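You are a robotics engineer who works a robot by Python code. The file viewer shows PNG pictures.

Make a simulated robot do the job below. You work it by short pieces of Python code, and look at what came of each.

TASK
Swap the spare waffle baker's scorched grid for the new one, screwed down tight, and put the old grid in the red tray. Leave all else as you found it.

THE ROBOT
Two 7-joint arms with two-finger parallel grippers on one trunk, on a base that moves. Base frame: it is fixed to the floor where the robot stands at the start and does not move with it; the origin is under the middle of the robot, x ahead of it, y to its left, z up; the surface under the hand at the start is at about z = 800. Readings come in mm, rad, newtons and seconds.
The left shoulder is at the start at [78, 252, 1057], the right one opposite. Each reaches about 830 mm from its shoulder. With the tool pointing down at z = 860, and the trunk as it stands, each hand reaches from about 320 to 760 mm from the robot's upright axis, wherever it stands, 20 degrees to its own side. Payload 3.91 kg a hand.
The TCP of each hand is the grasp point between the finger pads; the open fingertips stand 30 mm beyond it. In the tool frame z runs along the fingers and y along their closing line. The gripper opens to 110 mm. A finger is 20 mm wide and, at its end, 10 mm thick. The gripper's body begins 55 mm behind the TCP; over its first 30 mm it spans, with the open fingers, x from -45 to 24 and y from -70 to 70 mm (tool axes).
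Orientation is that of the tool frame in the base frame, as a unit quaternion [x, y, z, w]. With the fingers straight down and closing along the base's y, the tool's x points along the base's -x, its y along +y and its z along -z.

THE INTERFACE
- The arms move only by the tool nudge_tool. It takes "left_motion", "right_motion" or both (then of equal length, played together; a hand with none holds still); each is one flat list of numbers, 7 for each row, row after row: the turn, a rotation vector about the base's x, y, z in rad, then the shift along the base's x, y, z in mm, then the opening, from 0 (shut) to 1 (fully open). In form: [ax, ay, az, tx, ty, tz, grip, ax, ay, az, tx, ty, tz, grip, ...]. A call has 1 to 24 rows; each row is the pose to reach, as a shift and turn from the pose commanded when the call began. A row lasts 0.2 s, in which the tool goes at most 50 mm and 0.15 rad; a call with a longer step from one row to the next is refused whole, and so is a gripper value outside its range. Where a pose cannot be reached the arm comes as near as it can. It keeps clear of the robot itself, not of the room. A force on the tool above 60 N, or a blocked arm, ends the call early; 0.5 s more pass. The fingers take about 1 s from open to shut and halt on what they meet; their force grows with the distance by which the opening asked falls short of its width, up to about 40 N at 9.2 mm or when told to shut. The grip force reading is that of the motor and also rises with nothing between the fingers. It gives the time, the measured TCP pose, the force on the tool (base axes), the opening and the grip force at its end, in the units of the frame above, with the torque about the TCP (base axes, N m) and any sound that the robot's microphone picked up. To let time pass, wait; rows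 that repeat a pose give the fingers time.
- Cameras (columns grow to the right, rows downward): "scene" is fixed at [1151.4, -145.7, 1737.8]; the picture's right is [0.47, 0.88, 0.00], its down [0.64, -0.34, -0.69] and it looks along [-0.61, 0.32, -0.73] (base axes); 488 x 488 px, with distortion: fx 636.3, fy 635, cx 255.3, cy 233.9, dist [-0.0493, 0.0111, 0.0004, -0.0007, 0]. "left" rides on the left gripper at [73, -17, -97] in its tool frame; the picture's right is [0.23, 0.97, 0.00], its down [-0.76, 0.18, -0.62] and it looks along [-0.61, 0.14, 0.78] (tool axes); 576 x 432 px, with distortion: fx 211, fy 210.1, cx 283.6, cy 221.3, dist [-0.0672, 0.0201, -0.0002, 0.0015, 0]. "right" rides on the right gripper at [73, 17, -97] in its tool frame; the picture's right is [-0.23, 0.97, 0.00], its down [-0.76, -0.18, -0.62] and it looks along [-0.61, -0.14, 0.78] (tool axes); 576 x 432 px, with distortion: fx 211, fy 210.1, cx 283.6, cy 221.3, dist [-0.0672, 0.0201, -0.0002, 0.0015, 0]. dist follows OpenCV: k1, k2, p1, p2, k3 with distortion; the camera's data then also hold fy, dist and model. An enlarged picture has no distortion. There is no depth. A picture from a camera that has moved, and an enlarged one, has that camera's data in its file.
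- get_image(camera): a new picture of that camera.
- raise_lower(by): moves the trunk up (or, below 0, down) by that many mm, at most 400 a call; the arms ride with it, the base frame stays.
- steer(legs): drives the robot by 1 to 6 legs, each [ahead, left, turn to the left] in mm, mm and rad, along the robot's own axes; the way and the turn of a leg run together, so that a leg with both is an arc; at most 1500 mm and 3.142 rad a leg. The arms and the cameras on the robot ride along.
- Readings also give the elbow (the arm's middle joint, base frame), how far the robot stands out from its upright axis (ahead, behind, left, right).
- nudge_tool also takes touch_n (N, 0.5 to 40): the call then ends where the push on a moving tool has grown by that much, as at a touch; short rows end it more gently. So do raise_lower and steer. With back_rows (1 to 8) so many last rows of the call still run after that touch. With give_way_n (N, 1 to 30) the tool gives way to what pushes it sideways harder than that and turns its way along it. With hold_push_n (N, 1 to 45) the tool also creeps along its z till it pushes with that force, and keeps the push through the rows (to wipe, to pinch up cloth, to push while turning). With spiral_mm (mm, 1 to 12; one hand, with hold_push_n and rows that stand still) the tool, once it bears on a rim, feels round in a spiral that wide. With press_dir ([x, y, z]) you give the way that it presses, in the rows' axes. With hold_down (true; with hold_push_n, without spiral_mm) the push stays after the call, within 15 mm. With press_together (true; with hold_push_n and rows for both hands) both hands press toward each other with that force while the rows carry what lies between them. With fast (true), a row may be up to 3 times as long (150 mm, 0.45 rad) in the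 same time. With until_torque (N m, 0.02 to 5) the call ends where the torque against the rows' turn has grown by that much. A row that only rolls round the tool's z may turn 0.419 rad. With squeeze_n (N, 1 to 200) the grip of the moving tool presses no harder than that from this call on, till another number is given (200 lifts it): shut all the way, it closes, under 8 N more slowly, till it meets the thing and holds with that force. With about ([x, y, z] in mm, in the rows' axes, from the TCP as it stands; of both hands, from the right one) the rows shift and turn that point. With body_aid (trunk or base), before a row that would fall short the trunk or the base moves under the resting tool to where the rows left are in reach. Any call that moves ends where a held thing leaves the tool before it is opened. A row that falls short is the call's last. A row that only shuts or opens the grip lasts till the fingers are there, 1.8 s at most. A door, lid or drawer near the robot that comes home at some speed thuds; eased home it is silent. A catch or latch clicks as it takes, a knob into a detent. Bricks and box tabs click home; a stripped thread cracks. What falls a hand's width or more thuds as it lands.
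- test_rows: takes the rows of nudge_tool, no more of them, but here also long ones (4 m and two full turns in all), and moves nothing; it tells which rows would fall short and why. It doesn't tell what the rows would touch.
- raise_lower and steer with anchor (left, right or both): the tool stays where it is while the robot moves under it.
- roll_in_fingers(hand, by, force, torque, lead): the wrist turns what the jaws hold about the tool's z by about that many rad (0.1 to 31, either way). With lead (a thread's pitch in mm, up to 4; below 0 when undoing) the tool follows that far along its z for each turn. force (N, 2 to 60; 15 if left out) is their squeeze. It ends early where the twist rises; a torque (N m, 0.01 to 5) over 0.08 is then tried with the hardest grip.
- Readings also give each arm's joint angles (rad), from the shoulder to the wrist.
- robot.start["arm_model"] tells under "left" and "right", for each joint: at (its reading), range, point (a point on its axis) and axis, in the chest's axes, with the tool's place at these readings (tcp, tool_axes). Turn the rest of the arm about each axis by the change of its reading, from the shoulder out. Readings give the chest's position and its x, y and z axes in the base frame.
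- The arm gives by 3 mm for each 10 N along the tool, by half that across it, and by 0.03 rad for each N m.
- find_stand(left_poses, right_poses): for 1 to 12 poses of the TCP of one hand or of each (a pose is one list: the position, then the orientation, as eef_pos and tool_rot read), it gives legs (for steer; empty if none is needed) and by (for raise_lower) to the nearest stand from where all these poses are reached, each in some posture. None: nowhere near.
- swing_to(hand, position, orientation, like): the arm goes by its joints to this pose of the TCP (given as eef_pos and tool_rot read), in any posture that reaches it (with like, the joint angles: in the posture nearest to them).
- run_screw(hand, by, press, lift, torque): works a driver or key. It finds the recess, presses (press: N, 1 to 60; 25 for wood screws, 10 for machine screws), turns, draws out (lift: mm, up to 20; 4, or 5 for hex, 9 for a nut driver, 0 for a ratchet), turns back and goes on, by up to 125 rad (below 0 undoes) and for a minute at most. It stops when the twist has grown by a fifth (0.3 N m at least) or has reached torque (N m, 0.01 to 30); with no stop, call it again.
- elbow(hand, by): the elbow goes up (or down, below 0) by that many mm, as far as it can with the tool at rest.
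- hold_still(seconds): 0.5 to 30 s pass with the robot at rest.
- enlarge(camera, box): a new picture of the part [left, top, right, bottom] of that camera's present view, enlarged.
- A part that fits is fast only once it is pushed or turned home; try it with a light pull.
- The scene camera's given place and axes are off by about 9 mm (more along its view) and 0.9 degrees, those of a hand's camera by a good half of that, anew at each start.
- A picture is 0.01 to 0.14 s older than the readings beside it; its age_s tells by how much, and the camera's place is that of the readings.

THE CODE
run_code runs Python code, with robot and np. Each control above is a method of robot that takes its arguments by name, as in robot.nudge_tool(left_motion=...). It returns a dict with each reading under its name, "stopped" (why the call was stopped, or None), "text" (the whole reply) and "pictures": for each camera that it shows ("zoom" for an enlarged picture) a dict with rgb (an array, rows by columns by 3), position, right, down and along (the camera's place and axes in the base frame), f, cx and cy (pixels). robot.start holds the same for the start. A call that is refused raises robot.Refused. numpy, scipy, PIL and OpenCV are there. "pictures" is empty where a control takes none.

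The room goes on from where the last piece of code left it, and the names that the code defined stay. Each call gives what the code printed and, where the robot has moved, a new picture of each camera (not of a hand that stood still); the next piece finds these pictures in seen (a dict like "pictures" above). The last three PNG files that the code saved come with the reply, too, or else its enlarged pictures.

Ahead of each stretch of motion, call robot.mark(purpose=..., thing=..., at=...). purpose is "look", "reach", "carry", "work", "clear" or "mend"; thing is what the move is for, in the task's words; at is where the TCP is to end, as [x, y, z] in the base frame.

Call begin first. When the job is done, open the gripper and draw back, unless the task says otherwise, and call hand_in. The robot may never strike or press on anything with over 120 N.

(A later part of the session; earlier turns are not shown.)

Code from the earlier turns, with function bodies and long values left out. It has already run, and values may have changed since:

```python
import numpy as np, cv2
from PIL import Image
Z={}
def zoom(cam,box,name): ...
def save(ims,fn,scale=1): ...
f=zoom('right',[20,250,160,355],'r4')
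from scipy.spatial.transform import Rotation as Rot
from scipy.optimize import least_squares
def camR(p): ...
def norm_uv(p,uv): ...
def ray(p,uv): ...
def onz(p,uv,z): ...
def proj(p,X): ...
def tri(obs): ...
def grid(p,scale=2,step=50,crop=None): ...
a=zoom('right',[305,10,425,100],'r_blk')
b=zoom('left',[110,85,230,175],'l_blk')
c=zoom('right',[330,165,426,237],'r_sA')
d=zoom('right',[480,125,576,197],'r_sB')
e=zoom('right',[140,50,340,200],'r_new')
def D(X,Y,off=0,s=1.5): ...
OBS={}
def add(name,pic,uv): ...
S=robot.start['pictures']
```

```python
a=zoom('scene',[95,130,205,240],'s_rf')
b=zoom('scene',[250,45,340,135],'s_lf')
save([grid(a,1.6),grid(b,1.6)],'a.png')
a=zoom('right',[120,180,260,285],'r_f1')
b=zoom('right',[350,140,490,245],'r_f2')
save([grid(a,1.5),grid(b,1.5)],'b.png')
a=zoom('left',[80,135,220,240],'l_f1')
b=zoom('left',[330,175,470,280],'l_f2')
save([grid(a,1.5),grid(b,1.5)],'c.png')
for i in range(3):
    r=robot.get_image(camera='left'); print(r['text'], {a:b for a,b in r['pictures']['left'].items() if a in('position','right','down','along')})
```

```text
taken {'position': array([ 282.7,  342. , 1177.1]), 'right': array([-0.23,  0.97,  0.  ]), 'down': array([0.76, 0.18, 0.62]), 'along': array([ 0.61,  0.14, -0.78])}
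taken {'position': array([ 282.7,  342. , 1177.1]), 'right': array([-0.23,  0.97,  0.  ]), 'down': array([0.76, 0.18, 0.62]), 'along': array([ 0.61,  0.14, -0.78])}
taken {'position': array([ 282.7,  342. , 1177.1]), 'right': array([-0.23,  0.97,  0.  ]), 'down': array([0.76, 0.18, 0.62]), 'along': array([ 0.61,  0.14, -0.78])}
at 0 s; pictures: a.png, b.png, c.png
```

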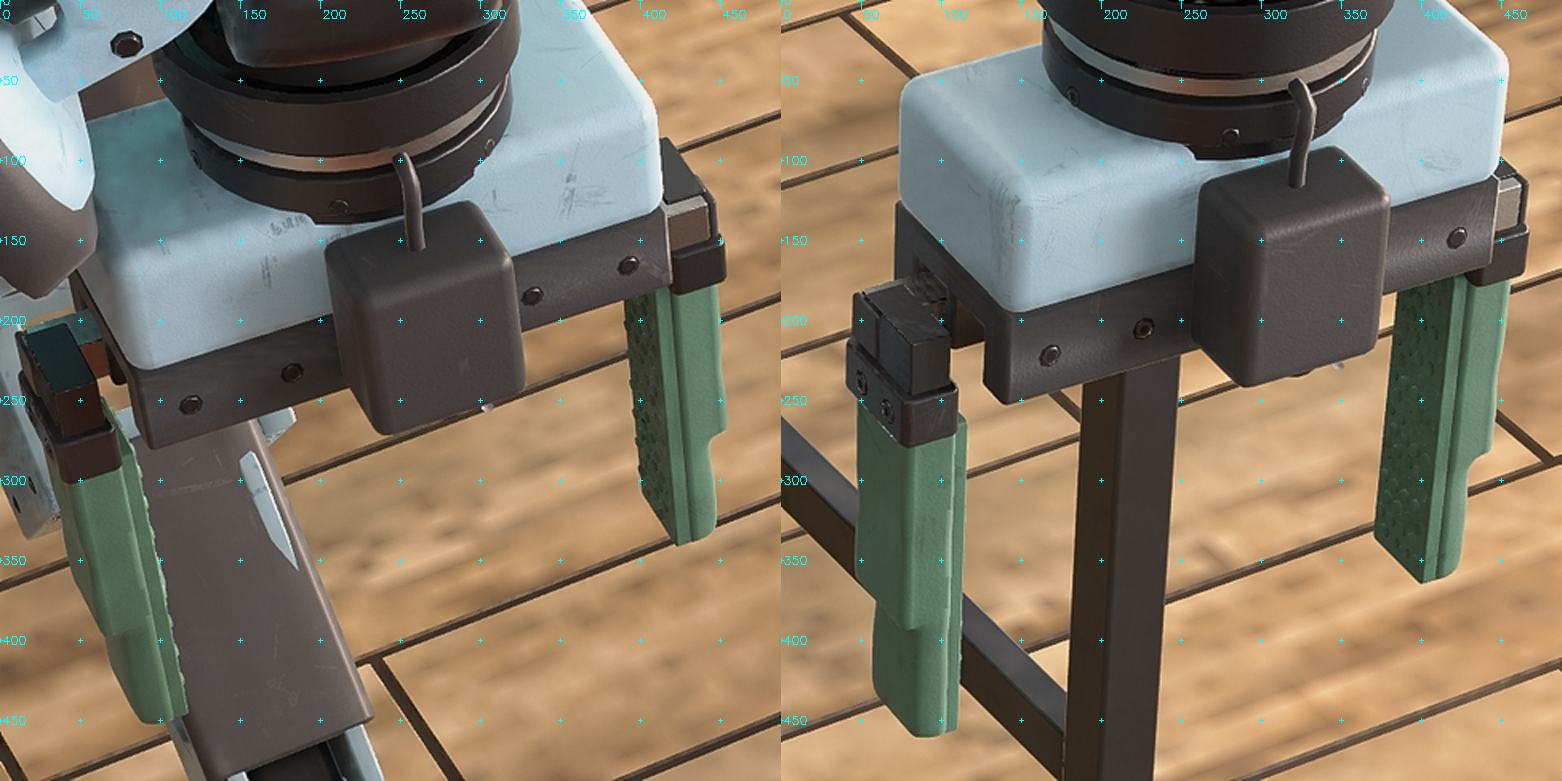

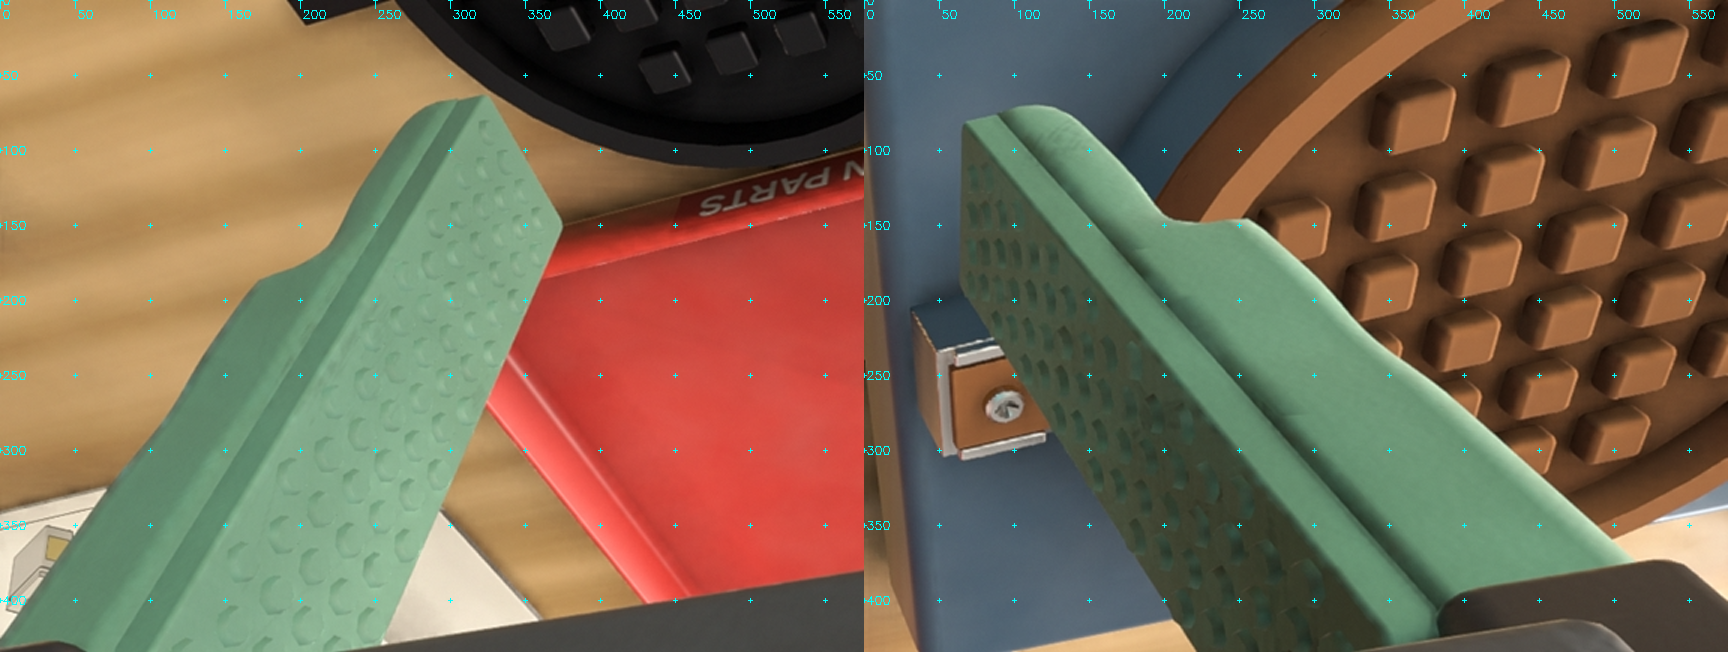

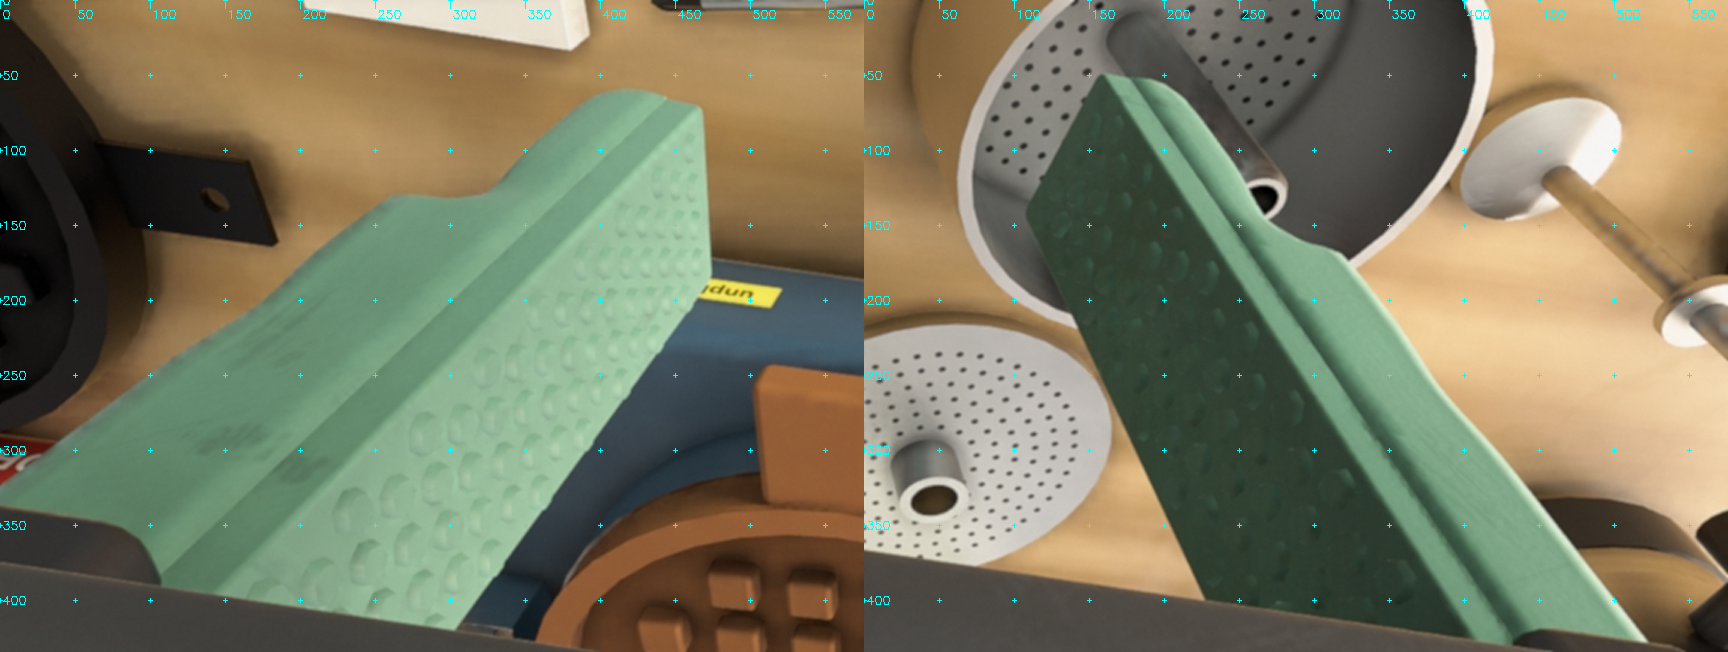

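```python
a=zoom('right',[80,270,200,360],'r_b1')
b=zoom('right',[340,235,480,340],'r_b2')
c=zoom('left',[60,220,210,332],'l_b1')
d=zoom('left',[380,265,500,355],'l_b2')
Image.fromarray(np.vstack([np.hstack([grid(a,1.5),grid(b,1.5)]),np.hstack([grid(c,1.5),grid(d,1.5)])])).save('a.png')
a=zoom('right',[420,65,540,155],'r_tab')
b=zoom('left',[165,180,275,262],'l_tab')
save([grid(a,1.5),grid(b,1.5)],'b.png')
a=zoom('scene',[265,222,365,322],'s_tab')
b=zoom('scene',[335,220,485,370],'s_lid')
save([grid(a,1.6),grid(b,1.6)],'c.png')
```

```text
at 0 s; pictures: a.png, b.png, c.png
```

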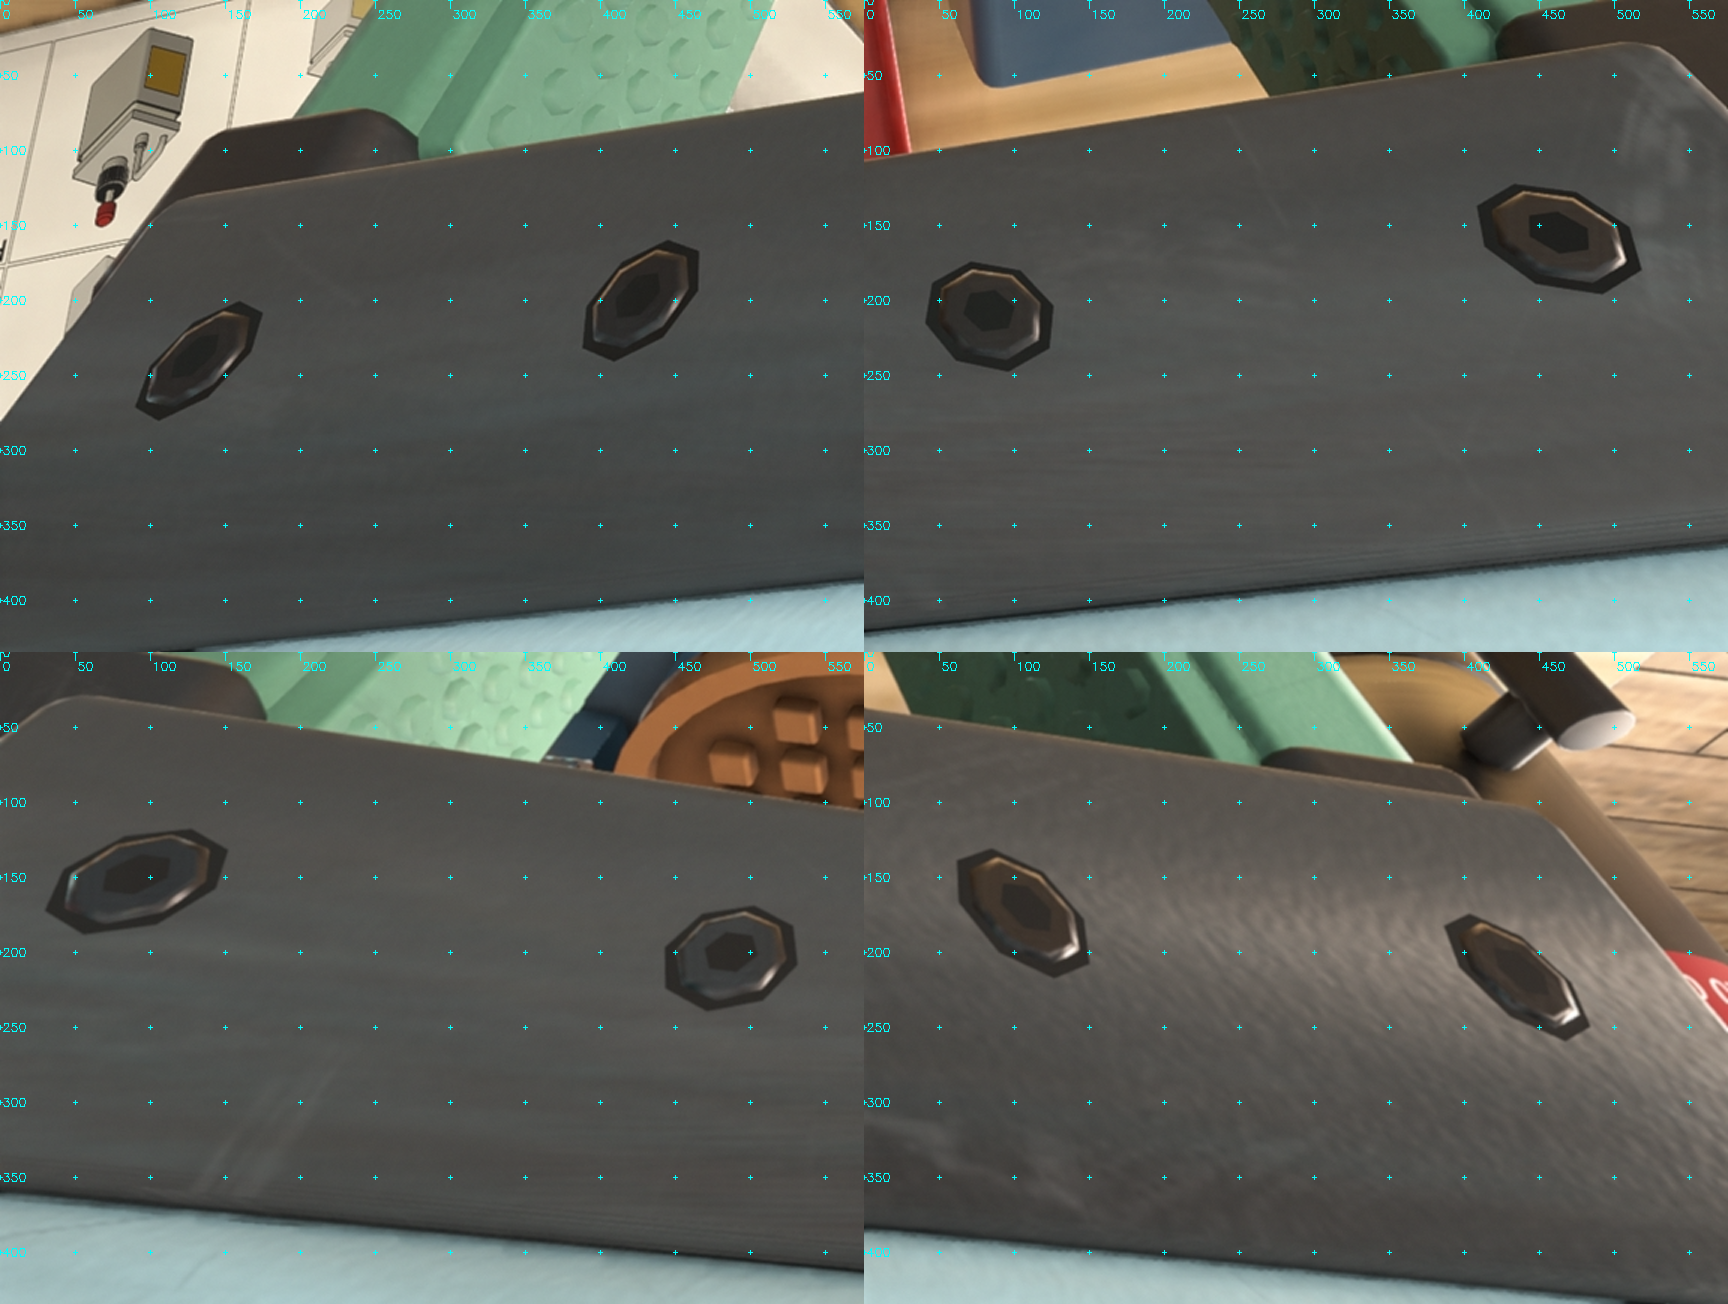

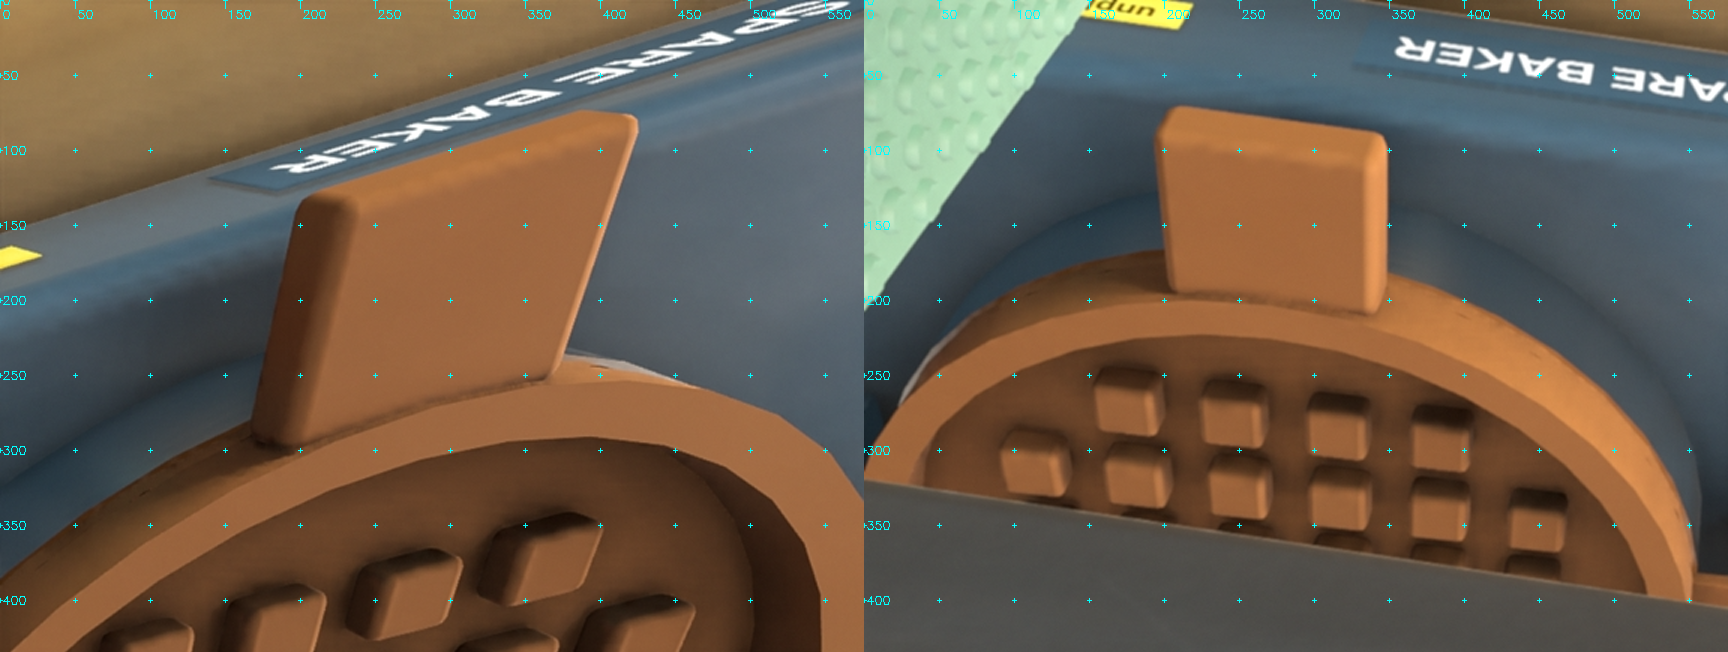

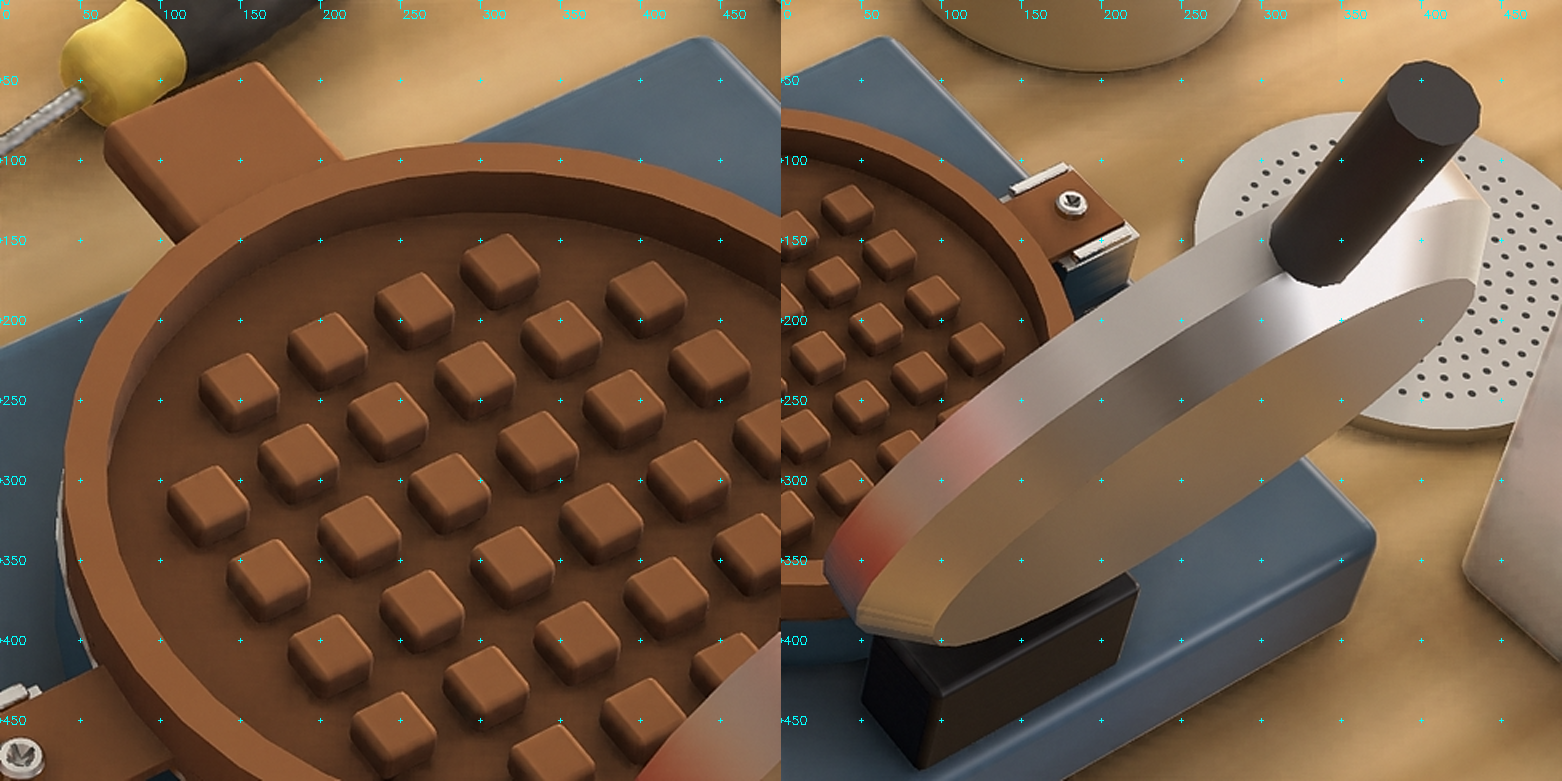

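```python
print(robot.start['left_tool_rot'],robot.start['left_eef_pos'],type(robot.start['left_eef_pos']))
last=robot.start
def pose(r,h): return np.array(r[h+'_eef_pos'],float),Rot.from_quat(r[h+'_tool_rot']).as_matrix()
ST={0:robot.start}   # stations: readings
for k,p in Z.items():
    p['cam']='scene' if p['position'][0]>1000 else ('left' if p['position'][1]>200 else 'right'); p['st']=0
TOBS=[]  # (hand, featurename, pic, uv, sigma_px)
def tadd(h,f,pic,uv,s=1.): TOBS.append((h,f,pic,np.array(uv),s))
for h,f,pic,uv in [('right',('c',1,-1),'r_f1',D(487,95)),('right',('c',-1,-1),'r_f1',D(564,225)),('right',('c',1,1),'r_f2',D(962,122,864)),('right',('c',-1,1),'r_f2',D(960,287,864)),
  ('left',('c',1,-1),'l_f1',D(702,105)),('left',('c',-1,-1),'l_f1',D(712,274)),('left',('c',1,1),'l_f2',D(1101,73,864)),('left',('c',-1,1),'l_f2',D(1025,214,864)),
  ('right',('c',1,1),'s_rf',D(641,500,0,1.6)),('right',('c',-1,1),'s_rf',D(676,546,0,1.6)),('right',('c',-1,-1),'s_rf',D(188,715,0,1.6)),
  ('left',('c',1,1),'s_lf',D(1374,538,781,1.6)),('left',('c',-1,1),'s_lf',D(1422,584,781,1.6)),('left',('c',-1,-1),'s_lf',D(959,729,781,1.6))]: tadd(h,f,pic,uv,1.5)
# bolts: (b, side(+1 cam side), index 0..3 along +y)
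for h,f,pic,uv in [('right',('b',1,0),'r_b1',D(196,354)),('right',('b',1,1),'r_b1',D(639,295)),('right',('b',1,2),'r_b2',D(989,310,864)),('right',('b',1,3),'r_b2',D(1559,232,864)),
  ('left',('b',1,0),'l_b1',D(136,875-652)),('left',('b',1,1),'l_b1',D(730,952-652)),('left',('b',1,2),'l_b2',D(1026,908-652,864)),('left',('b',1,3),'l_b2',D(1522,971-652,864)),
  ('right',('b',-1,0),'s_rf',D(191,405,0,1.6)),('right',('b',-1,1),'s_rf',D(293,372,0,1.6)),('right',('b',-1,2),'s_rf',D(533,296,0,1.6)),('right',('b',-1,3),'s_rf',D(629,265,0,1.6)),
  ('left',('b',-1,0),'s_lf',D(1050,355,781,1.6)),('left',('b',-1,1),'s_lf',D(1144,328,781,1.6)),('left',('b',-1,3),'s_lf',D(1457,238,781,1.6))]: tadd(h,f,pic,uv,1.)
# stud tops of old grid (front row, and second row ends)
for n,l,r_,s in [('t1',(1127,406),None,(239,380)),('t2',(1231,419),None,(328,339)),('t3',(1336,431),(413,598),(415,299)),('t4',(1439,445),(552,561),(501,261)),('t5',(1032,468),None,(208,493)),('t6',(1537,527),None,(646,288))]:
    add(n,'l_tab',D(*l,864)); add(n,'s_tab',D(*s,0,1.6))
    if r_: add(n,'r_tab',D(*r_))
SIG={n:2.5 for n in ['t1','t2','t3','t4','t5','t6','tip','nB']}
M0={}
for h in('left','right'):
    t,R=pose(robot.start,h); M0[h]=(R.T@(S[h]['position']-t),R.T@camR(S[h]))
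def rv(v): return Rot.from_rotvec(v).as_matrix()
def tfeat(f,g,w):
    if f[0]=='c': return np.array([f[1]*g[0],f[2]*(w/2+g[1]),g[2]])
    if f[0]=='b': return np.array([f[1]*g[3],[-g[4],-g[5],g[5],g[4]][f[2]],g[6]])
G0=np.array([10,0,30,24,50,27,-62.]);GS=np.array([.4,.4,.4,1,5,5,5])
CAL={}
def bundle(verbose=True,sp=.35,sr=.0008):
    names=[n for n in OBS if len(OBS[n])>1]
    sts=sorted({(Z[p]['cam'],Z[p]['st']) for n in names for p in OBS[n] if Z[p]['cam']!='scene'}|{(h,Z[p]['st']) for h,f,p,uv,s in TOBS})
    X0=np.array([tri([(Z[p],uv) for p,uv in OBS[n].items()])[0] for n in names])
    NU={(n,p):norm_uv(Z[p],uv) for n in names for p,uv in OBS[n].items()}
    TN=[norm_uv(Z[p],uv) for h,f,p,uv,s in TOBS]
    P0={k:pose(ST[k[1]],k[0]) for k in sts}; RS=camR(S['scene'])
    def unpack(x):
        cal={'scene':(S['scene']['position']+x[0:3],RS@rv(x[3:6]))}
        for i,h in enumerate(('left','right')): cal[h]=(M0[h][0]+x[6+6*i:9+6*i],M0[h][1]@rv(x[9+6*i:12+6*i]))
        g=G0+x[18:25]; e=x[25:25+6*len(sts)].reshape(-1,6)
        P={k:(P0[k][0]+e[i,:3],rv(e[i,3:])@P0[k][1]) for i,k in enumerate(sts)}
        return cal,g,P,X0+x[25+6*len(sts):].reshape(-1,3),e
    def res(x,rep=False):
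        cal,g,P,X,e=unpack(x); out=[];lab=[]
        def cp(p):
            if p['cam']=='scene': return cal['scene']
            t,R=P[(p['cam'],p['st'])]; m=cal[p['cam']]; return t+R@m[0],R@m[1]
        for i,n in enumerate(names):
            for p in OBS[n]:
                o,R=cp(Z[p]); c=R.T@(X[i]-o); out.append((c[:2]/c[2]-NU[n,p])*Z[p]['f']/SIG.get(n,.8)); lab.append((n,p))
        for (h,f,p,uv,s),nu in zip(TOBS,TN):
            t,Rt=P[(h,Z[p]['st'])]; o,R=cp(Z[p]); c=R.T@(t+Rt@tfeat(f,g,ST[Z[p]['st']][h+'_grip_width'])-o); out.append((c[:2]/c[2]-nu)*Z[p]['f']/s); lab.append((h,f,p))
        if rep: return lab,out
        pri=[x[0:3]/7,x[3:6]/.011,x[6:9]/3.5,x[9:12]/.006,x[12:15]/3.5,x[15:18]/.006,x[18:25]/GS,(e[:,:3]/sp).ravel(),(e[:,3:]/sr).ravel()]
        return np.concatenate(out+pri)
    n=25+6*len(sts)+X0.size
    xs=np.ones(n); 
    for a in [3,9,15]+[28+6*i for i in range(len(sts))]: xs[a:a+3]=.002
    sol=least_squares(res,np.zeros(n),x_scale=xs,loss='soft_l1',f_scale=2)
    cal,g,P,X,e=unpack(sol.x); CAL.update(cal); CAL['P']=P; CAL['X']=dict(zip(names,X)); CAL['g']=g
    sd=np.sqrt(np.diag(np.linalg.inv(sol.jac.T@sol.jac)))
    if verbose:
        print('cost',sol.cost,'g',g)
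        for i,k in enumerate(('scene','left','right')): print(k,sol.x[6*i:6*i+3],sol.x[6*i+3:6*i+6]*1000,'sd',sd[6*i:6*i+3],sd[6*i+3:6*i+6]*1000)
        for k,ee in zip(sts,e): print(k,ee[:3],ee[3:]*1000)
        for i,nm in enumerate(names): print(nm,X[i],sd[25+6*len(sts)+3*i:][:3])
        for l,o in zip(*res(sol.x,True)):
            if np.linalg.norm(o)>2: print('res',l,o)
bundle()
```

```text
[0.0, 1.0, 0.0, 0.0] [357.2, 358.6, 1077.1] <class 'list'>
cost 26.928937907699154 g [  9.64   0.61  29.85  23.18  45.77  25.12 -63.9 ]
scene [  1.28   3.09 -14.16] [ 8.98  2.59 -9.88] sd [1.83 1.23 1.9 ] [1.61 1.27 1.1 ]
left [-12.43   3.69   9.46] [-1.64 -9.29  8.37] sd [0.38 0.1  0.53] [2.33 1.17 0.83]
right [-4.12  0.53  5.3 ] [-5.23  5.58  5.65] sd [0.38 0.11 0.52] [2.28 1.   0.88]
('left', 0) [-0.03  0.05  0.08] [-0.17  0.02 -0.03]
('right', 0) [ 0.02 -0.06 -0.06] [-0.02 -0.19 -0.04]
h1 [424.1  129.97 814.29] [0.61 0.4  0.9 ]
h2 [421.99 165.79 814.3 ] [0.61 0.39 0.9 ]
b_nn [405.41 111.12 814.1 ] [0.61 0.41 0.91]
b_np [401.36 182.2  814.42] [0.62 0.39 0.89]
b_pp [440.81 184.53 814.35] [0.61 0.39 0.9 ]
b_pn [444.97 113.46 814.23] [0.61 0.41 0.9 ]
tip [425.12 204.96 806.62] [0.76 0.61 1.3 ]
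sA [626.64 161.5  892.48] [0.66 0.42 0.75]
sB [611.78 416.07 892.53] [0.65 0.64 0.84]
nB [512.1   71.01 813.55] [1.05 0.95 1.63]
nA [ 526.77 -183.29  813.79] [0.83 0.88 1.04]
t1 [561.94 250.94 896.27] [1.01 0.75 1.16]
t2 [560.72 274.03 896.56] [1.01 0.76 1.17]
t3 [559.83 297.1  896.38] [0.79 0.67 1.04]
t4 [558.47 320.54 896.5 ] [0.78 0.7  1.02]
t5 [586.55 228.84 896.37] [1.04 0.76 1.17]
t6 [580.15 345.42 896.48] [1.03 0.83 1.22]
res ('right', ('c', 1, 1), 's_rf') [ 0.72 -2.82]
at 0 s; pictures: none, as the robot has not moved
```

```python
def C(p):
    if isinstance(p,str): p=Z[p]
    q=dict(p)
    if p['cam']=='scene': o,R=CAL['scene']
    else:
        t,Rt=CAL['P'].get((p['cam'],p['st'])) or pose(ST[p['st']],p['cam']); m=CAL[p['cam']]; o,R=t+Rt@m[0],Rt@m[1]
    q.update(position=o,right=R[:,0],down=R[:,1],along=R[:,2]); return q
for k in S: S[k]['cam']=k; S[k]['st']=0
X=CAL['X']; cB=(X['sA']+X['sB'])/2; ey=X['sB']-X['sA']; ey[2]=0; ey/=np.linalg.norm(ey); ex=np.cross(ey,[0,0,1.]); ez=np.array([0,0,1.])
print('centre',cB,'yaw',np.degrees(np.arctan2(ex[1],ex[0])), 'new',(X['nA']+X['nB'])/2,np.degrees(np.arctan2(-(X['nB']-X['nA'])[0],(X['nB']-X['nA'])[1])))
def B(x,y,z): return np.array([cB[0],cB[1],0])+ex*x+ey*y+ez*z
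def toB(P): d=P-np.array([cB[0],cB[1],0]); return np.array([d@ex,d@ey,d[2]])
def vert(p,uv,xy):
    o,d=ray(p,uv); s=((np.array(xy[:2])-o[:2])@d[:2])/(d[:2]@d[:2]); return o+s*d
print('block bottom',vert(C('blk'),D(1109,507,864),X['b_pn']),vert(C('l_blk'),D(1341,384,864),X['b_pp']),vert(C('l_blk'),D(1313,213,864),X['b_np']))
# post A corners
pa,_=tri([(C('sA'),D(208,337)),(C('r_sA'),D(282,282))]);print('post top -x',toB(pa),_)
pb,_=tri([(C('sA'),D(314,485)),(C('r_sA'),D(293,441))]);print('post top +x',toB(pb),_)
print('post bottom',toB(vert(C('sA'),D(313,558),pb)))
print('post inner',toB(onz(C('sA'),D(462,410),pb[2])))
e1,_=tri([(C('sA'),D(237,331)),(C('r_sA'),D(307,310))]);print('ear -x',toB(e1),_)
e2,_=tri([(C('sA'),D(316,441)),(C('r_sA'),D(313,428))]);print('ear +x',toB(e2),_)
g1,_=tri([(C('sA'),D(333,459)),(C('r_sA'),D(321,446))]);print('guide +x',toB(g1),_, toB(onz(C('sA'),D(441,403),g1[2])))
print('head dia',np.linalg.norm(onz(C('sA'),D(307,350),891)-onz(C('sA'),D(363,350),891)))
print('block hole dia',np.linalg.norm(onz(C('blk'),D(1118,371,864),814.3)-onz(C('blk'),D(1155,371,864),814.3)))
print('ear hole dia',np.linalg.norm(onz(C('r_new'),D(689.5,372),813.6)-onz(C('r_new'),D(709.5,372),813.6)))
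t1,_=tri([(C('s_tab'),D(103,127,0,1.6)),(C('l_tab'),D(1155,138,864)),(C('r_tab'),D(355,205))]);print('tab top -y',toB(t1),_)
t2,_=tri([(C('s_tab'),D(260,60,0,1.6)),(C('l_tab'),D(1368,163,864)),(C('r_tab'),D(640,116))]);print('tab top +y',toB(t2),_)
print('tab bottom',toB(vert(C('r_tab'),D(300,197),t1)))
def draw(p,curves,s=1.6,crop=None):
    im=grid(p,s,crop=crop); q=C(p); o=np.array(crop[:2]) if crop else np.zeros(2)
    for cv_ in curves:
        pts=np.array([(proj(q,P)-o+.5)*s-.5 for P in cv_])
        if len(pts)==1: cv2.drawMarker(im,tuple(np.round(pts[0]).astype(int).tolist()),(0,255,0),0,11,1)
        else: cv2.polylines(im,[np.round(pts*16).astype(np.int32)],False,(0,255,0),1,cv2.LINE_AA,4)
    return im
def circ(c,r,z=None,n=48): return [np.array([c[0]+r*np.cos(a),c[1]+r*np.sin(a),c[2] if z is None else z]) for a in np.linspace(0,2*np.pi,n+1)]
def zoom(cam,box,name):
    z=robot.enlarge(camera=cam,box=[int(round(b)) for b in box])['pictures']['zoom']; z['cam']=cam; z['st']=max(ST); Z[name]=z; return z
a=zoom('scene',[245,205,415,375],'s_old')
cN=(X['nA']+X['nB'])/2
save([draw(a,[circ(cB,100,902),circ(cB,90,902),circ(cB,90,889)],1.7),draw(Z['new'],[circ(cN,100,826),circ(cN,90,826),circ(cN,100,803)],1.7)],'a.png')
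```

```text
centre [619.21 288.79 892.5 ] yaw 3.3393443994638554 new [519.44 -56.14 813.67] 3.302057906337138
block bottom [445.03 113.6  801.48] [440.72 184.45 800.59] [401.53 182.3  800.76]
post top -x [ -18.42 -143.08  884.44] [0.02, 0.02]
post top +x [  19.27 -143.34  884.67] [0.09, 0.09]
post bottom [  19.38 -143.17  861.63]
post inner [  18.96 -111.88  884.67]
ear -x [ -14.08 -139.86  888.87] [0.32, 0.32]
ear +x [  13.81 -140.09  888.78] [0.33, 0.33]
guide +x [  18.62 -139.15  888.76] [0.0, 0.0] [  18.12 -116.02  888.76]
head dia 10.13626257283454
block hole dia 7.770288753884223
ear hole dia 7.9161685558552595
tab top -y [-136.    -20.76  900.72] [0.94, 0.28, 0.76]
tab top +y [-136.07   20.73  900.22] [0.69, 0.64, 0.2]
tab bottom [-136.16  -20.69  889.08]
at 0 s; pictures: a.png
```

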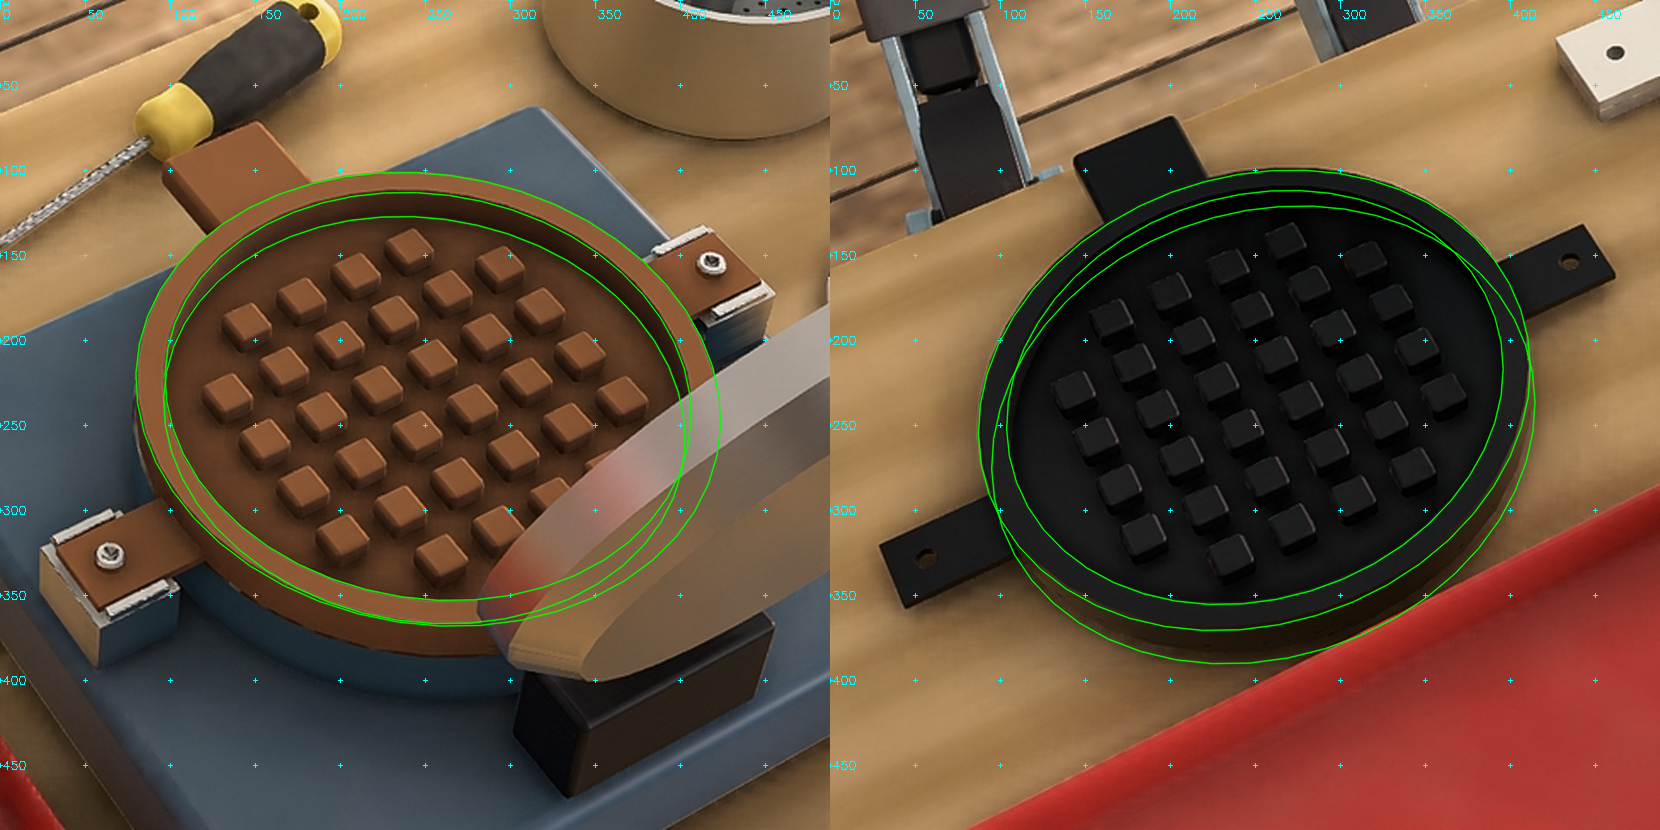

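```python
AM=robot.start['arm_model']
def fk(h,q,full=False):
    m=AM[h]; R=np.eye(3); t=np.zeros(3); pts=[]
    for i in range(7):
        a=np.array(m['axis'][i]);p=np.array(m['point'][i]); pts.append(R@p+t)
        Ri=rv(a/np.linalg.norm(a)*(q[i]-m['at'][i])); t=t+R@(p-Ri@p); R=R@Ri
    T=R@np.array(m['tcp'])+t; Rt=R@np.array(m['tool_axes']).T
    return (T,Rt,pts) if full else (T,Rt)
def chest(r,d=(0,0,0)): return np.array(r['chest position'])+np.array(d),np.array(r['chest axes']).T
def ik(h,P,R,ch,q0,w=.3):
    cp,cR=ch; Pl=cR.T@(np.array(P)-cp); Rl=cR.T@R; rg=np.array(AM[h]['range']); q0=np.clip(q0,rg[:,0]+.031,rg[:,1]-.031)
    def f(q):
        T,Rt=fk(h,q); return np.concatenate([T-Pl,200*Rot.from_matrix(Rt@Rl.T).as_rotvec(),w*(q-q0)])
    s=least_squares(f,q0,bounds=(rg[:,0]+.03,rg[:,1]-.03)); e=f(s.x)
    return s.x,round(float(np.linalg.norm(e[:6])),1),round(float(np.min(np.minimum(s.x-rg[:,0],rg[:,1]-s.x))),2),cp+cR@fk(h,s.x,True)[2][3]
RD=np.diag([-1.,1,-1])
def Rz(d): return rv([0,0,np.radians(d)])
def Ry(d): return rv([0,np.radians(d),0])
def Rx(d): return rv([np.radians(d),0,0])
# driver
j,_=tri([(C('l2'),D(1127,258,749,1.3)),(C('drv'),D(368,360))]);print('junction',j,_)
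hh,_=tri([(C('l2'),D(1393,276,749,1.3)),(C('drv'),D(637,140))]);print('hang hole',hh,_)
u=(j-X['tip']);print('shaft',np.linalg.norm(u));u/=np.linalg.norm(u);print(u,np.degrees(np.arctan2(u[1],u[0])),np.degrees(np.arcsin(u[2])))
def along(p,uv,P0,u):
    o,d=ray(p,uv); s=np.linalg.lstsq(np.array([u,-d]).T,o-P0,rcond=None)[0]; return round(s[0],1),round(np.linalg.norm(P0+s[0]*u-o-s[1]*d),1)
for xy in [(1150,212),(1150,303),(1190,214),(1190,299),(1230,205),(1230,305),(1280,201),(1280,309),(1340,199),(1340,309),(1400,197),(1400,310),(1436,254)]: print(xy,along(C('l2'),D(*xy,749,1.3),j,u))
print('legs',onz(C(S['scene']),(287,168),0),onz(C(S['scene']),(82,250),0),onz(C(S['left']),(398,107),0),onz(C(S['scene']),(437,97),0))
print('edge',onz(C(S['left']),(100,60),801),onz(C(S['left']),(400,113),801),onz(C(S['right']),(100,87),801))
qR=np.array(last['right_joint angles']);qL=np.array(last['left_joint angles'])
for d in [(0,150,0),(20,180,0),(30,200,0),(30,360,0),(30,400,0)]:
    ch=chest(last,d); print(d)
    print(' R drv',*ik('right',j+u*25+[0,0,16],Rz(-75)@RD,ch,qR))
    for n in('sA','sB'):
        print(' L',n,*ik('left',X[n]+[0,0,190],RD,ch,qL))
        print(' R',n,*ik('right',X[n]+[0,0,30],RD,ch,qR))
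    print(' R blk',*ik('right',X['h1']+[0,0,30],RD,ch,qR))
    for n,P in(('old',B(-130,0,910)),('tray',[640,-60,840]),('new',[390,-63,835])): print(' R',n,*ik('right',P,Rz(3.3)@Ry(-35)@RD,ch,qR))
```

```text
junction [400.26 302.86 811.33] [0.03, 0.03]
hang hole [381.27 388.83 832.15] [0.22, 0.22]
shaft 101.11464399412286
[-0.25  0.97  0.05] 104.2512562941048 2.6695745680181258
(1150, 212) (np.float64(9.1), np.float64(13.6))
(1150, 303) (np.float64(6.7), np.float64(14.1))
(1190, 214) (np.float64(22.3), np.float64(12.8))
(1190, 299) (np.float64(20.5), np.float64(13.1))
(1230, 205) (np.float64(35.6), np.float64(15.2))
(1230, 305) (np.float64(34.0), np.float64(15.1))
(1280, 201) (np.float64(52.0), np.float64(16.0))
(1280, 309) (np.float64(50.9), np.float64(16.7))
(1340, 199) (np.float64(71.5), np.float64(16.2))
(1340, 309) (np.float64(71.2), np.float64(17.0))
(1400, 197) (np.float64(90.8), np.float64(16.4))
(1400, 310) (np.float64(91.4), np.float64(17.6))
(1436, 254) (np.float64(102.9), np.float64(0.6))
legs [-582.69  927.25   -0.  ] [-520.51   30.3     0.  ] [358.77 948.16   0.  ] [-715.76 1828.87    0.  ]
edge [349.43  86.97 801.  ] [322.31 542.79 801.  ] [ 373.56 -215.94  801.  ]
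(0, 150, 0)
 R drv [ 1.95 -0.28 -1.51  1.37 -1.77  1.65 -0.2 ] 0.0 0.12 [ 384.74   19.04 1000.59]
 L sA [-0.63  2.54  1.57  1.64  1.85 -1.28  1.07] 142.5 0.03 [ 348.88  567.61 1162.02]
 R sA [ 2.19 -0.05 -1.44  0.82 -1.62  1.7  -2.27] 0.0 0.31 [ 408.21  -53.49 1075.75]
 L sB [-0.61  2.54  1.57  1.19  1.79 -1.86  0.62] 10.6 0.03 [ 347.07  567.61 1166.56]
 R sB [ 2.23 -0.37 -1.57  0.73 -1.52  1.3  -2.04] 94.5 0.03 [ 375.99   47.54 1084.08]
 R blk [ 1.98  0.32 -1.47  1.92 -1.7   1.67 -1.55] 0.0 0.34 [ 399.92 -176.62 1007.96]
 R old [ 2.21 -0.12 -1.61  1.63 -2.11  1.59 -1.45] 0.0 0.28 [ 404.23  -32.5  1079.62]
 R tray [ 1.98  0.75 -1.53  1.74 -2.22  1.18 -2.09] 0.0 0.64 [ 338.44 -306.54 1015.51]
 R new [ 1.58  0.96 -1.22  2.48 -2.35  1.65 -1.81] 41.0 0.03 [ 264.75 -357.62  951.47]
(20, 180, 0)
 R drv [ 1.92 -0.19 -1.49  1.56 -1.79  1.69 -0.11] 0.0 0.21 [412.14  20.36 988.63]
 L sA [-0.62  2.54  1.57  1.71  1.86 -1.23  1.13] 153.0 0.03 [ 368.1   597.61 1164.  ]
 R sA [ 2.16  0.1  -1.42  1.08 -1.62  1.72 -2.16] 0.0 0.29 [ 431.93  -74.11 1069.4 ]
 L sB [-0.6   2.54  1.57  1.3   1.83 -1.84  0.73] 10.3 0.03 [ 365.58  597.61 1170.13]
 R sB [ 2.24 -0.37 -1.57  0.73 -1.5   1.39 -2.04] 68.1 0.03 [ 395.66   77.54 1087.41]
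 R blk [ 1.96  0.41 -1.46  2.05 -1.69  1.68 -1.52] 0.0 0.33 [ 410.75 -177.   1004.84]
 R old [ 2.2  -0.03 -1.59  1.79 -2.12  1.65 -1.39] 0.0 0.35 [ 429.07  -29.74 1075.36]
 R tray [ 1.96  0.86 -1.52  1.83 -2.22  1.17 -2.1 ] 0.0 0.64 [ 334.66 -303.48 1015.17]
 R new [ 1.55  1.11 -1.18  2.48 -2.24  1.52 -1.91] 58.7 0.03 [ 247.36 -357.79  971.53]
(30, 200, 0)
 R drv [ 1.9  -0.13 -1.48  1.66 -1.8   1.71 -0.06] 0.0 0.27 [425.28  22.19 981.52]
 L sA [-0.62  2.54  1.57  1.74  1.87 -1.19  1.17] 162.1 0.03 [ 377.88  617.61 1164.57]
 R sA [ 2.15  0.18 -1.41  1.19 -1.62  1.73 -2.13] 0.0 0.28 [ 440.76  -80.52 1066.03]
 L sB [-0.59  2.54  1.57  1.37  1.86 -1.82  0.8 ] 13.5 0.03 [ 374.67  617.61 1172.27]
 R sB [ 2.25 -0.37 -1.57  0.72 -1.49  1.44 -2.05] 51.9 0.03 [ 405.5    97.54 1088.98]
 R blk [ 1.96  0.48 -1.45  2.12 -1.69  1.68 -1.51] 0.0 0.32 [ 413.06 -176.98 1003.66]
 R old [ 2.19  0.02 -1.58  1.89 -2.12  1.68 -1.36] 0.0 0.32 [ 440.99  -27.69 1072.14]
 R tray [ 1.95  0.92 -1.51  1.87 -2.22  1.16 -2.13] 0.0 0.64 [ 328.97 -298.58 1015.94]
 R new [ 1.53  1.25 -1.16  2.48 -2.17  1.39 -2.  ] 65.5 0.03 [ 222.87 -358.22  991.66]
(30, 360, 0)
 R drv [ 1.82  0.34 -1.4   2.14 -1.79  1.78 -0.09] 0.0 0.23 [417.11  24.56 961.5 ]
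 L sA [-0.68  2.54  1.57  1.88  1.79 -0.86  1.32] 273.2 0.03 [ 383.61  777.61 1148.99]
 R sA [ 2.12  0.57 -1.37  1.42 -1.61  1.76 -2.29] 0.0 0.25 [ 404.44  -45.49 1057.13]
 L sB [-0.59  2.54  1.57  1.65  1.9  -1.44  1.08] 98.3 0.03 [ 374.34  777.61 1173.02]
 R sB [ 2.18 -0.08 -1.43  0.98 -1.61  1.7  -2.08] 0.0 0.3 [ 437.07  164.68 1073.05]
 R blk [ 1.95  1.   -1.43  2.3  -1.66  1.62 -1.86] 0.0 0.22 [ 308.76 -156.07 1021.76]
 R old [ 2.09  0.52 -1.49  2.29 -2.18  1.71 -1.5 ] 0.0 0.22 [ 411.07  -31.5  1044.66]
 R tray [ 1.93  1.21 -1.49  1.73 -1.98  0.94 -2.56] 0.0 0.44 [ 251.17 -191.85 1028.69]
 R new [ 1.78  1.92 -1.57  2.48 -2.17  0.77 -2.39] 6.1 0.03 [  27.59 -214.05 1087.24]
(30, 400, 0)
 R drv [ 1.82  0.47 -1.38  2.22 -1.78  1.77 -0.13] 0.0 0.24 [403.59  23.39 963.93]
 L sA [-0.69  2.54  1.57  1.91  1.77 -0.79  1.35] 303.4 0.03 [ 384.98  817.61 1144.78]
 R sA [ 2.12  0.65 -1.37  1.44 -1.61  1.76 -2.36] 0.0 0.25 [ 390.67  -29.46 1056.48]
 L sB [-0.6   2.54  1.57  1.7   1.9  -1.34  1.13] 122.5 0.03 [ 375.09  817.61 1171.29]
 R sB [ 2.16  0.05 -1.42  1.13 -1.61  1.72 -2.06] 0.0 0.29 [ 441.69  162.22 1068.83]
 R blk [ 1.96  1.13 -1.45  2.3  -1.65  1.59 -1.98] 0.0 0.21 [ 274.28 -139.87 1030.32]
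 R old [ 2.07  0.66 -1.46  2.36 -2.18  1.68 -1.57] 0.0 0.15 [ 388.2   -32.51 1039.38]
 R tray [ 1.92  1.25 -1.48  1.65 -1.9   0.9  -2.7 ] 0.0 0.3 [ 238.5  -157.75 1030.82]
 R new [ 2.07  2.   -1.78  2.41 -2.05  0.81 -2.63] 0.0 0.1 [  -4.04 -165.97 1058.15]
at 0 s; pictures: none, as the robot has not moved
```

```python
rng=np.random.default_rng(0)
def ikm(h,P,R,ch,q0,n=14,top=4):
    cp,cR=ch; Pl=cR.T@(np.array(P)-cp); Rl=cR.T@R; rg=np.array(AM[h]['range']); out=[]
    for k in range(n):
        qs=np.clip(q0,rg[:,0]+.04,rg[:,1]-.04) if k==0 else rg[:,0]+.1+(rg[:,1]-rg[:,0]-.2)*rng.random(7)
        def f(q):
            T,Rt=fk(h,q); m=np.minimum(q-rg[:,0],rg[:,1]-q)
            return np.concatenate([T-Pl,200*Rot.from_matrix(Rt@Rl.T).as_rotvec(),20*np.maximum(0,.45-m),.5*(q-q0)])
        s=least_squares(f,qs,bounds=(rg[:,0]+.03,rg[:,1]-.03),max_nfev=60)
        if np.linalg.norm(f(s.x)[:6])<2 and not any(np.abs(s.x-o[1]).max()<.4 for o in out): out.append((round(float(np.linalg.norm(s.x-q0)),2),s.x,round(float(np.min(np.minimum(s.x-rg[:,0],rg[:,1]-s.x))),2),cp+cR@fk(h,s.x,True)[2][3]))
    return sorted(out,key=lambda o:o[0])[:top]
import time;t0=time.time()
ch=chest(last,(0,150,120))
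for n in('sA','sB'):
    print(n)
    for o in ikm('left',X[n]+[0,0,190],RD,ch,qL): print(*o)
print(time.time()-t0)
def Q(R): return Rot.from_matrix(R).as_quat().tolist()
def PQ(P,R): return [float(v) for v in P]+Q(R)
r=robot.find_stand(left_poses=[PQ(X['sA']+[0,0,190],RD),PQ(X['sB']+[0,0,190],RD),PQ(X['sA']+[0,0,240],RD)],right_poses=[PQ(j+u*25+[0,0,16],Rz(-75)@RD),PQ(X['sA']+[0,0,30],RD)]);print(r['text'])
r=robot.find_stand(left_poses=[PQ(X['sA']+[0,0,190],RD),PQ(X['sB']+[0,0,190],RD),PQ(X['sA']+[0,0,240],RD)],right_poses=[PQ(j+u*25+[0,0,16],Rz(-75)@RD),PQ(X['sA']+[0,0,30],RD),PQ(X['sB']+[0,0,30],RD),PQ([400,-63,840],RD),PQ([650,-50,840],RD)]);print(r['text'])
r=robot.find_stand(right_poses=[PQ(X['sA']+[0,0,30],RD),PQ(X['sB']+[0,0,30],RD),PQ([400,-63,840],RD),PQ([650,-50,840],RD)]);print(r['text'])
```

```text
sA
3.88 [ 2.42 -0.01 -1.81  0.86  1.93 -1.57  0.84] 0.39 [ 399.91  370.98 1260.38]
6.8 [ 2.42 -0.01 -1.82  0.86 -1.2   1.57 -2.31] 0.39 [ 399.57  370.79 1261.59]
sB
1.79 [-0.71  2.49  1.38  1.33  1.8  -1.61  0.66] 0.07 [ 350.4   580.96 1252.21]
3.53 [ 2.49  0.63 -1.87  1.32  1.86 -1.56  0.64] 0.45 [ 348.49  577.09 1266.65]
6.74 [ 2.5   0.63 -1.88  1.32 -1.27  1.56 -2.5 ] 0.45 [ 348.26  576.88 1267.76]
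0.9685556888580322
legs: None
by: None
legs: None
by: None
legs: [[150.0, 375.0, 0.0]]
by: 0.0
at 0 s; pictures: scene
```

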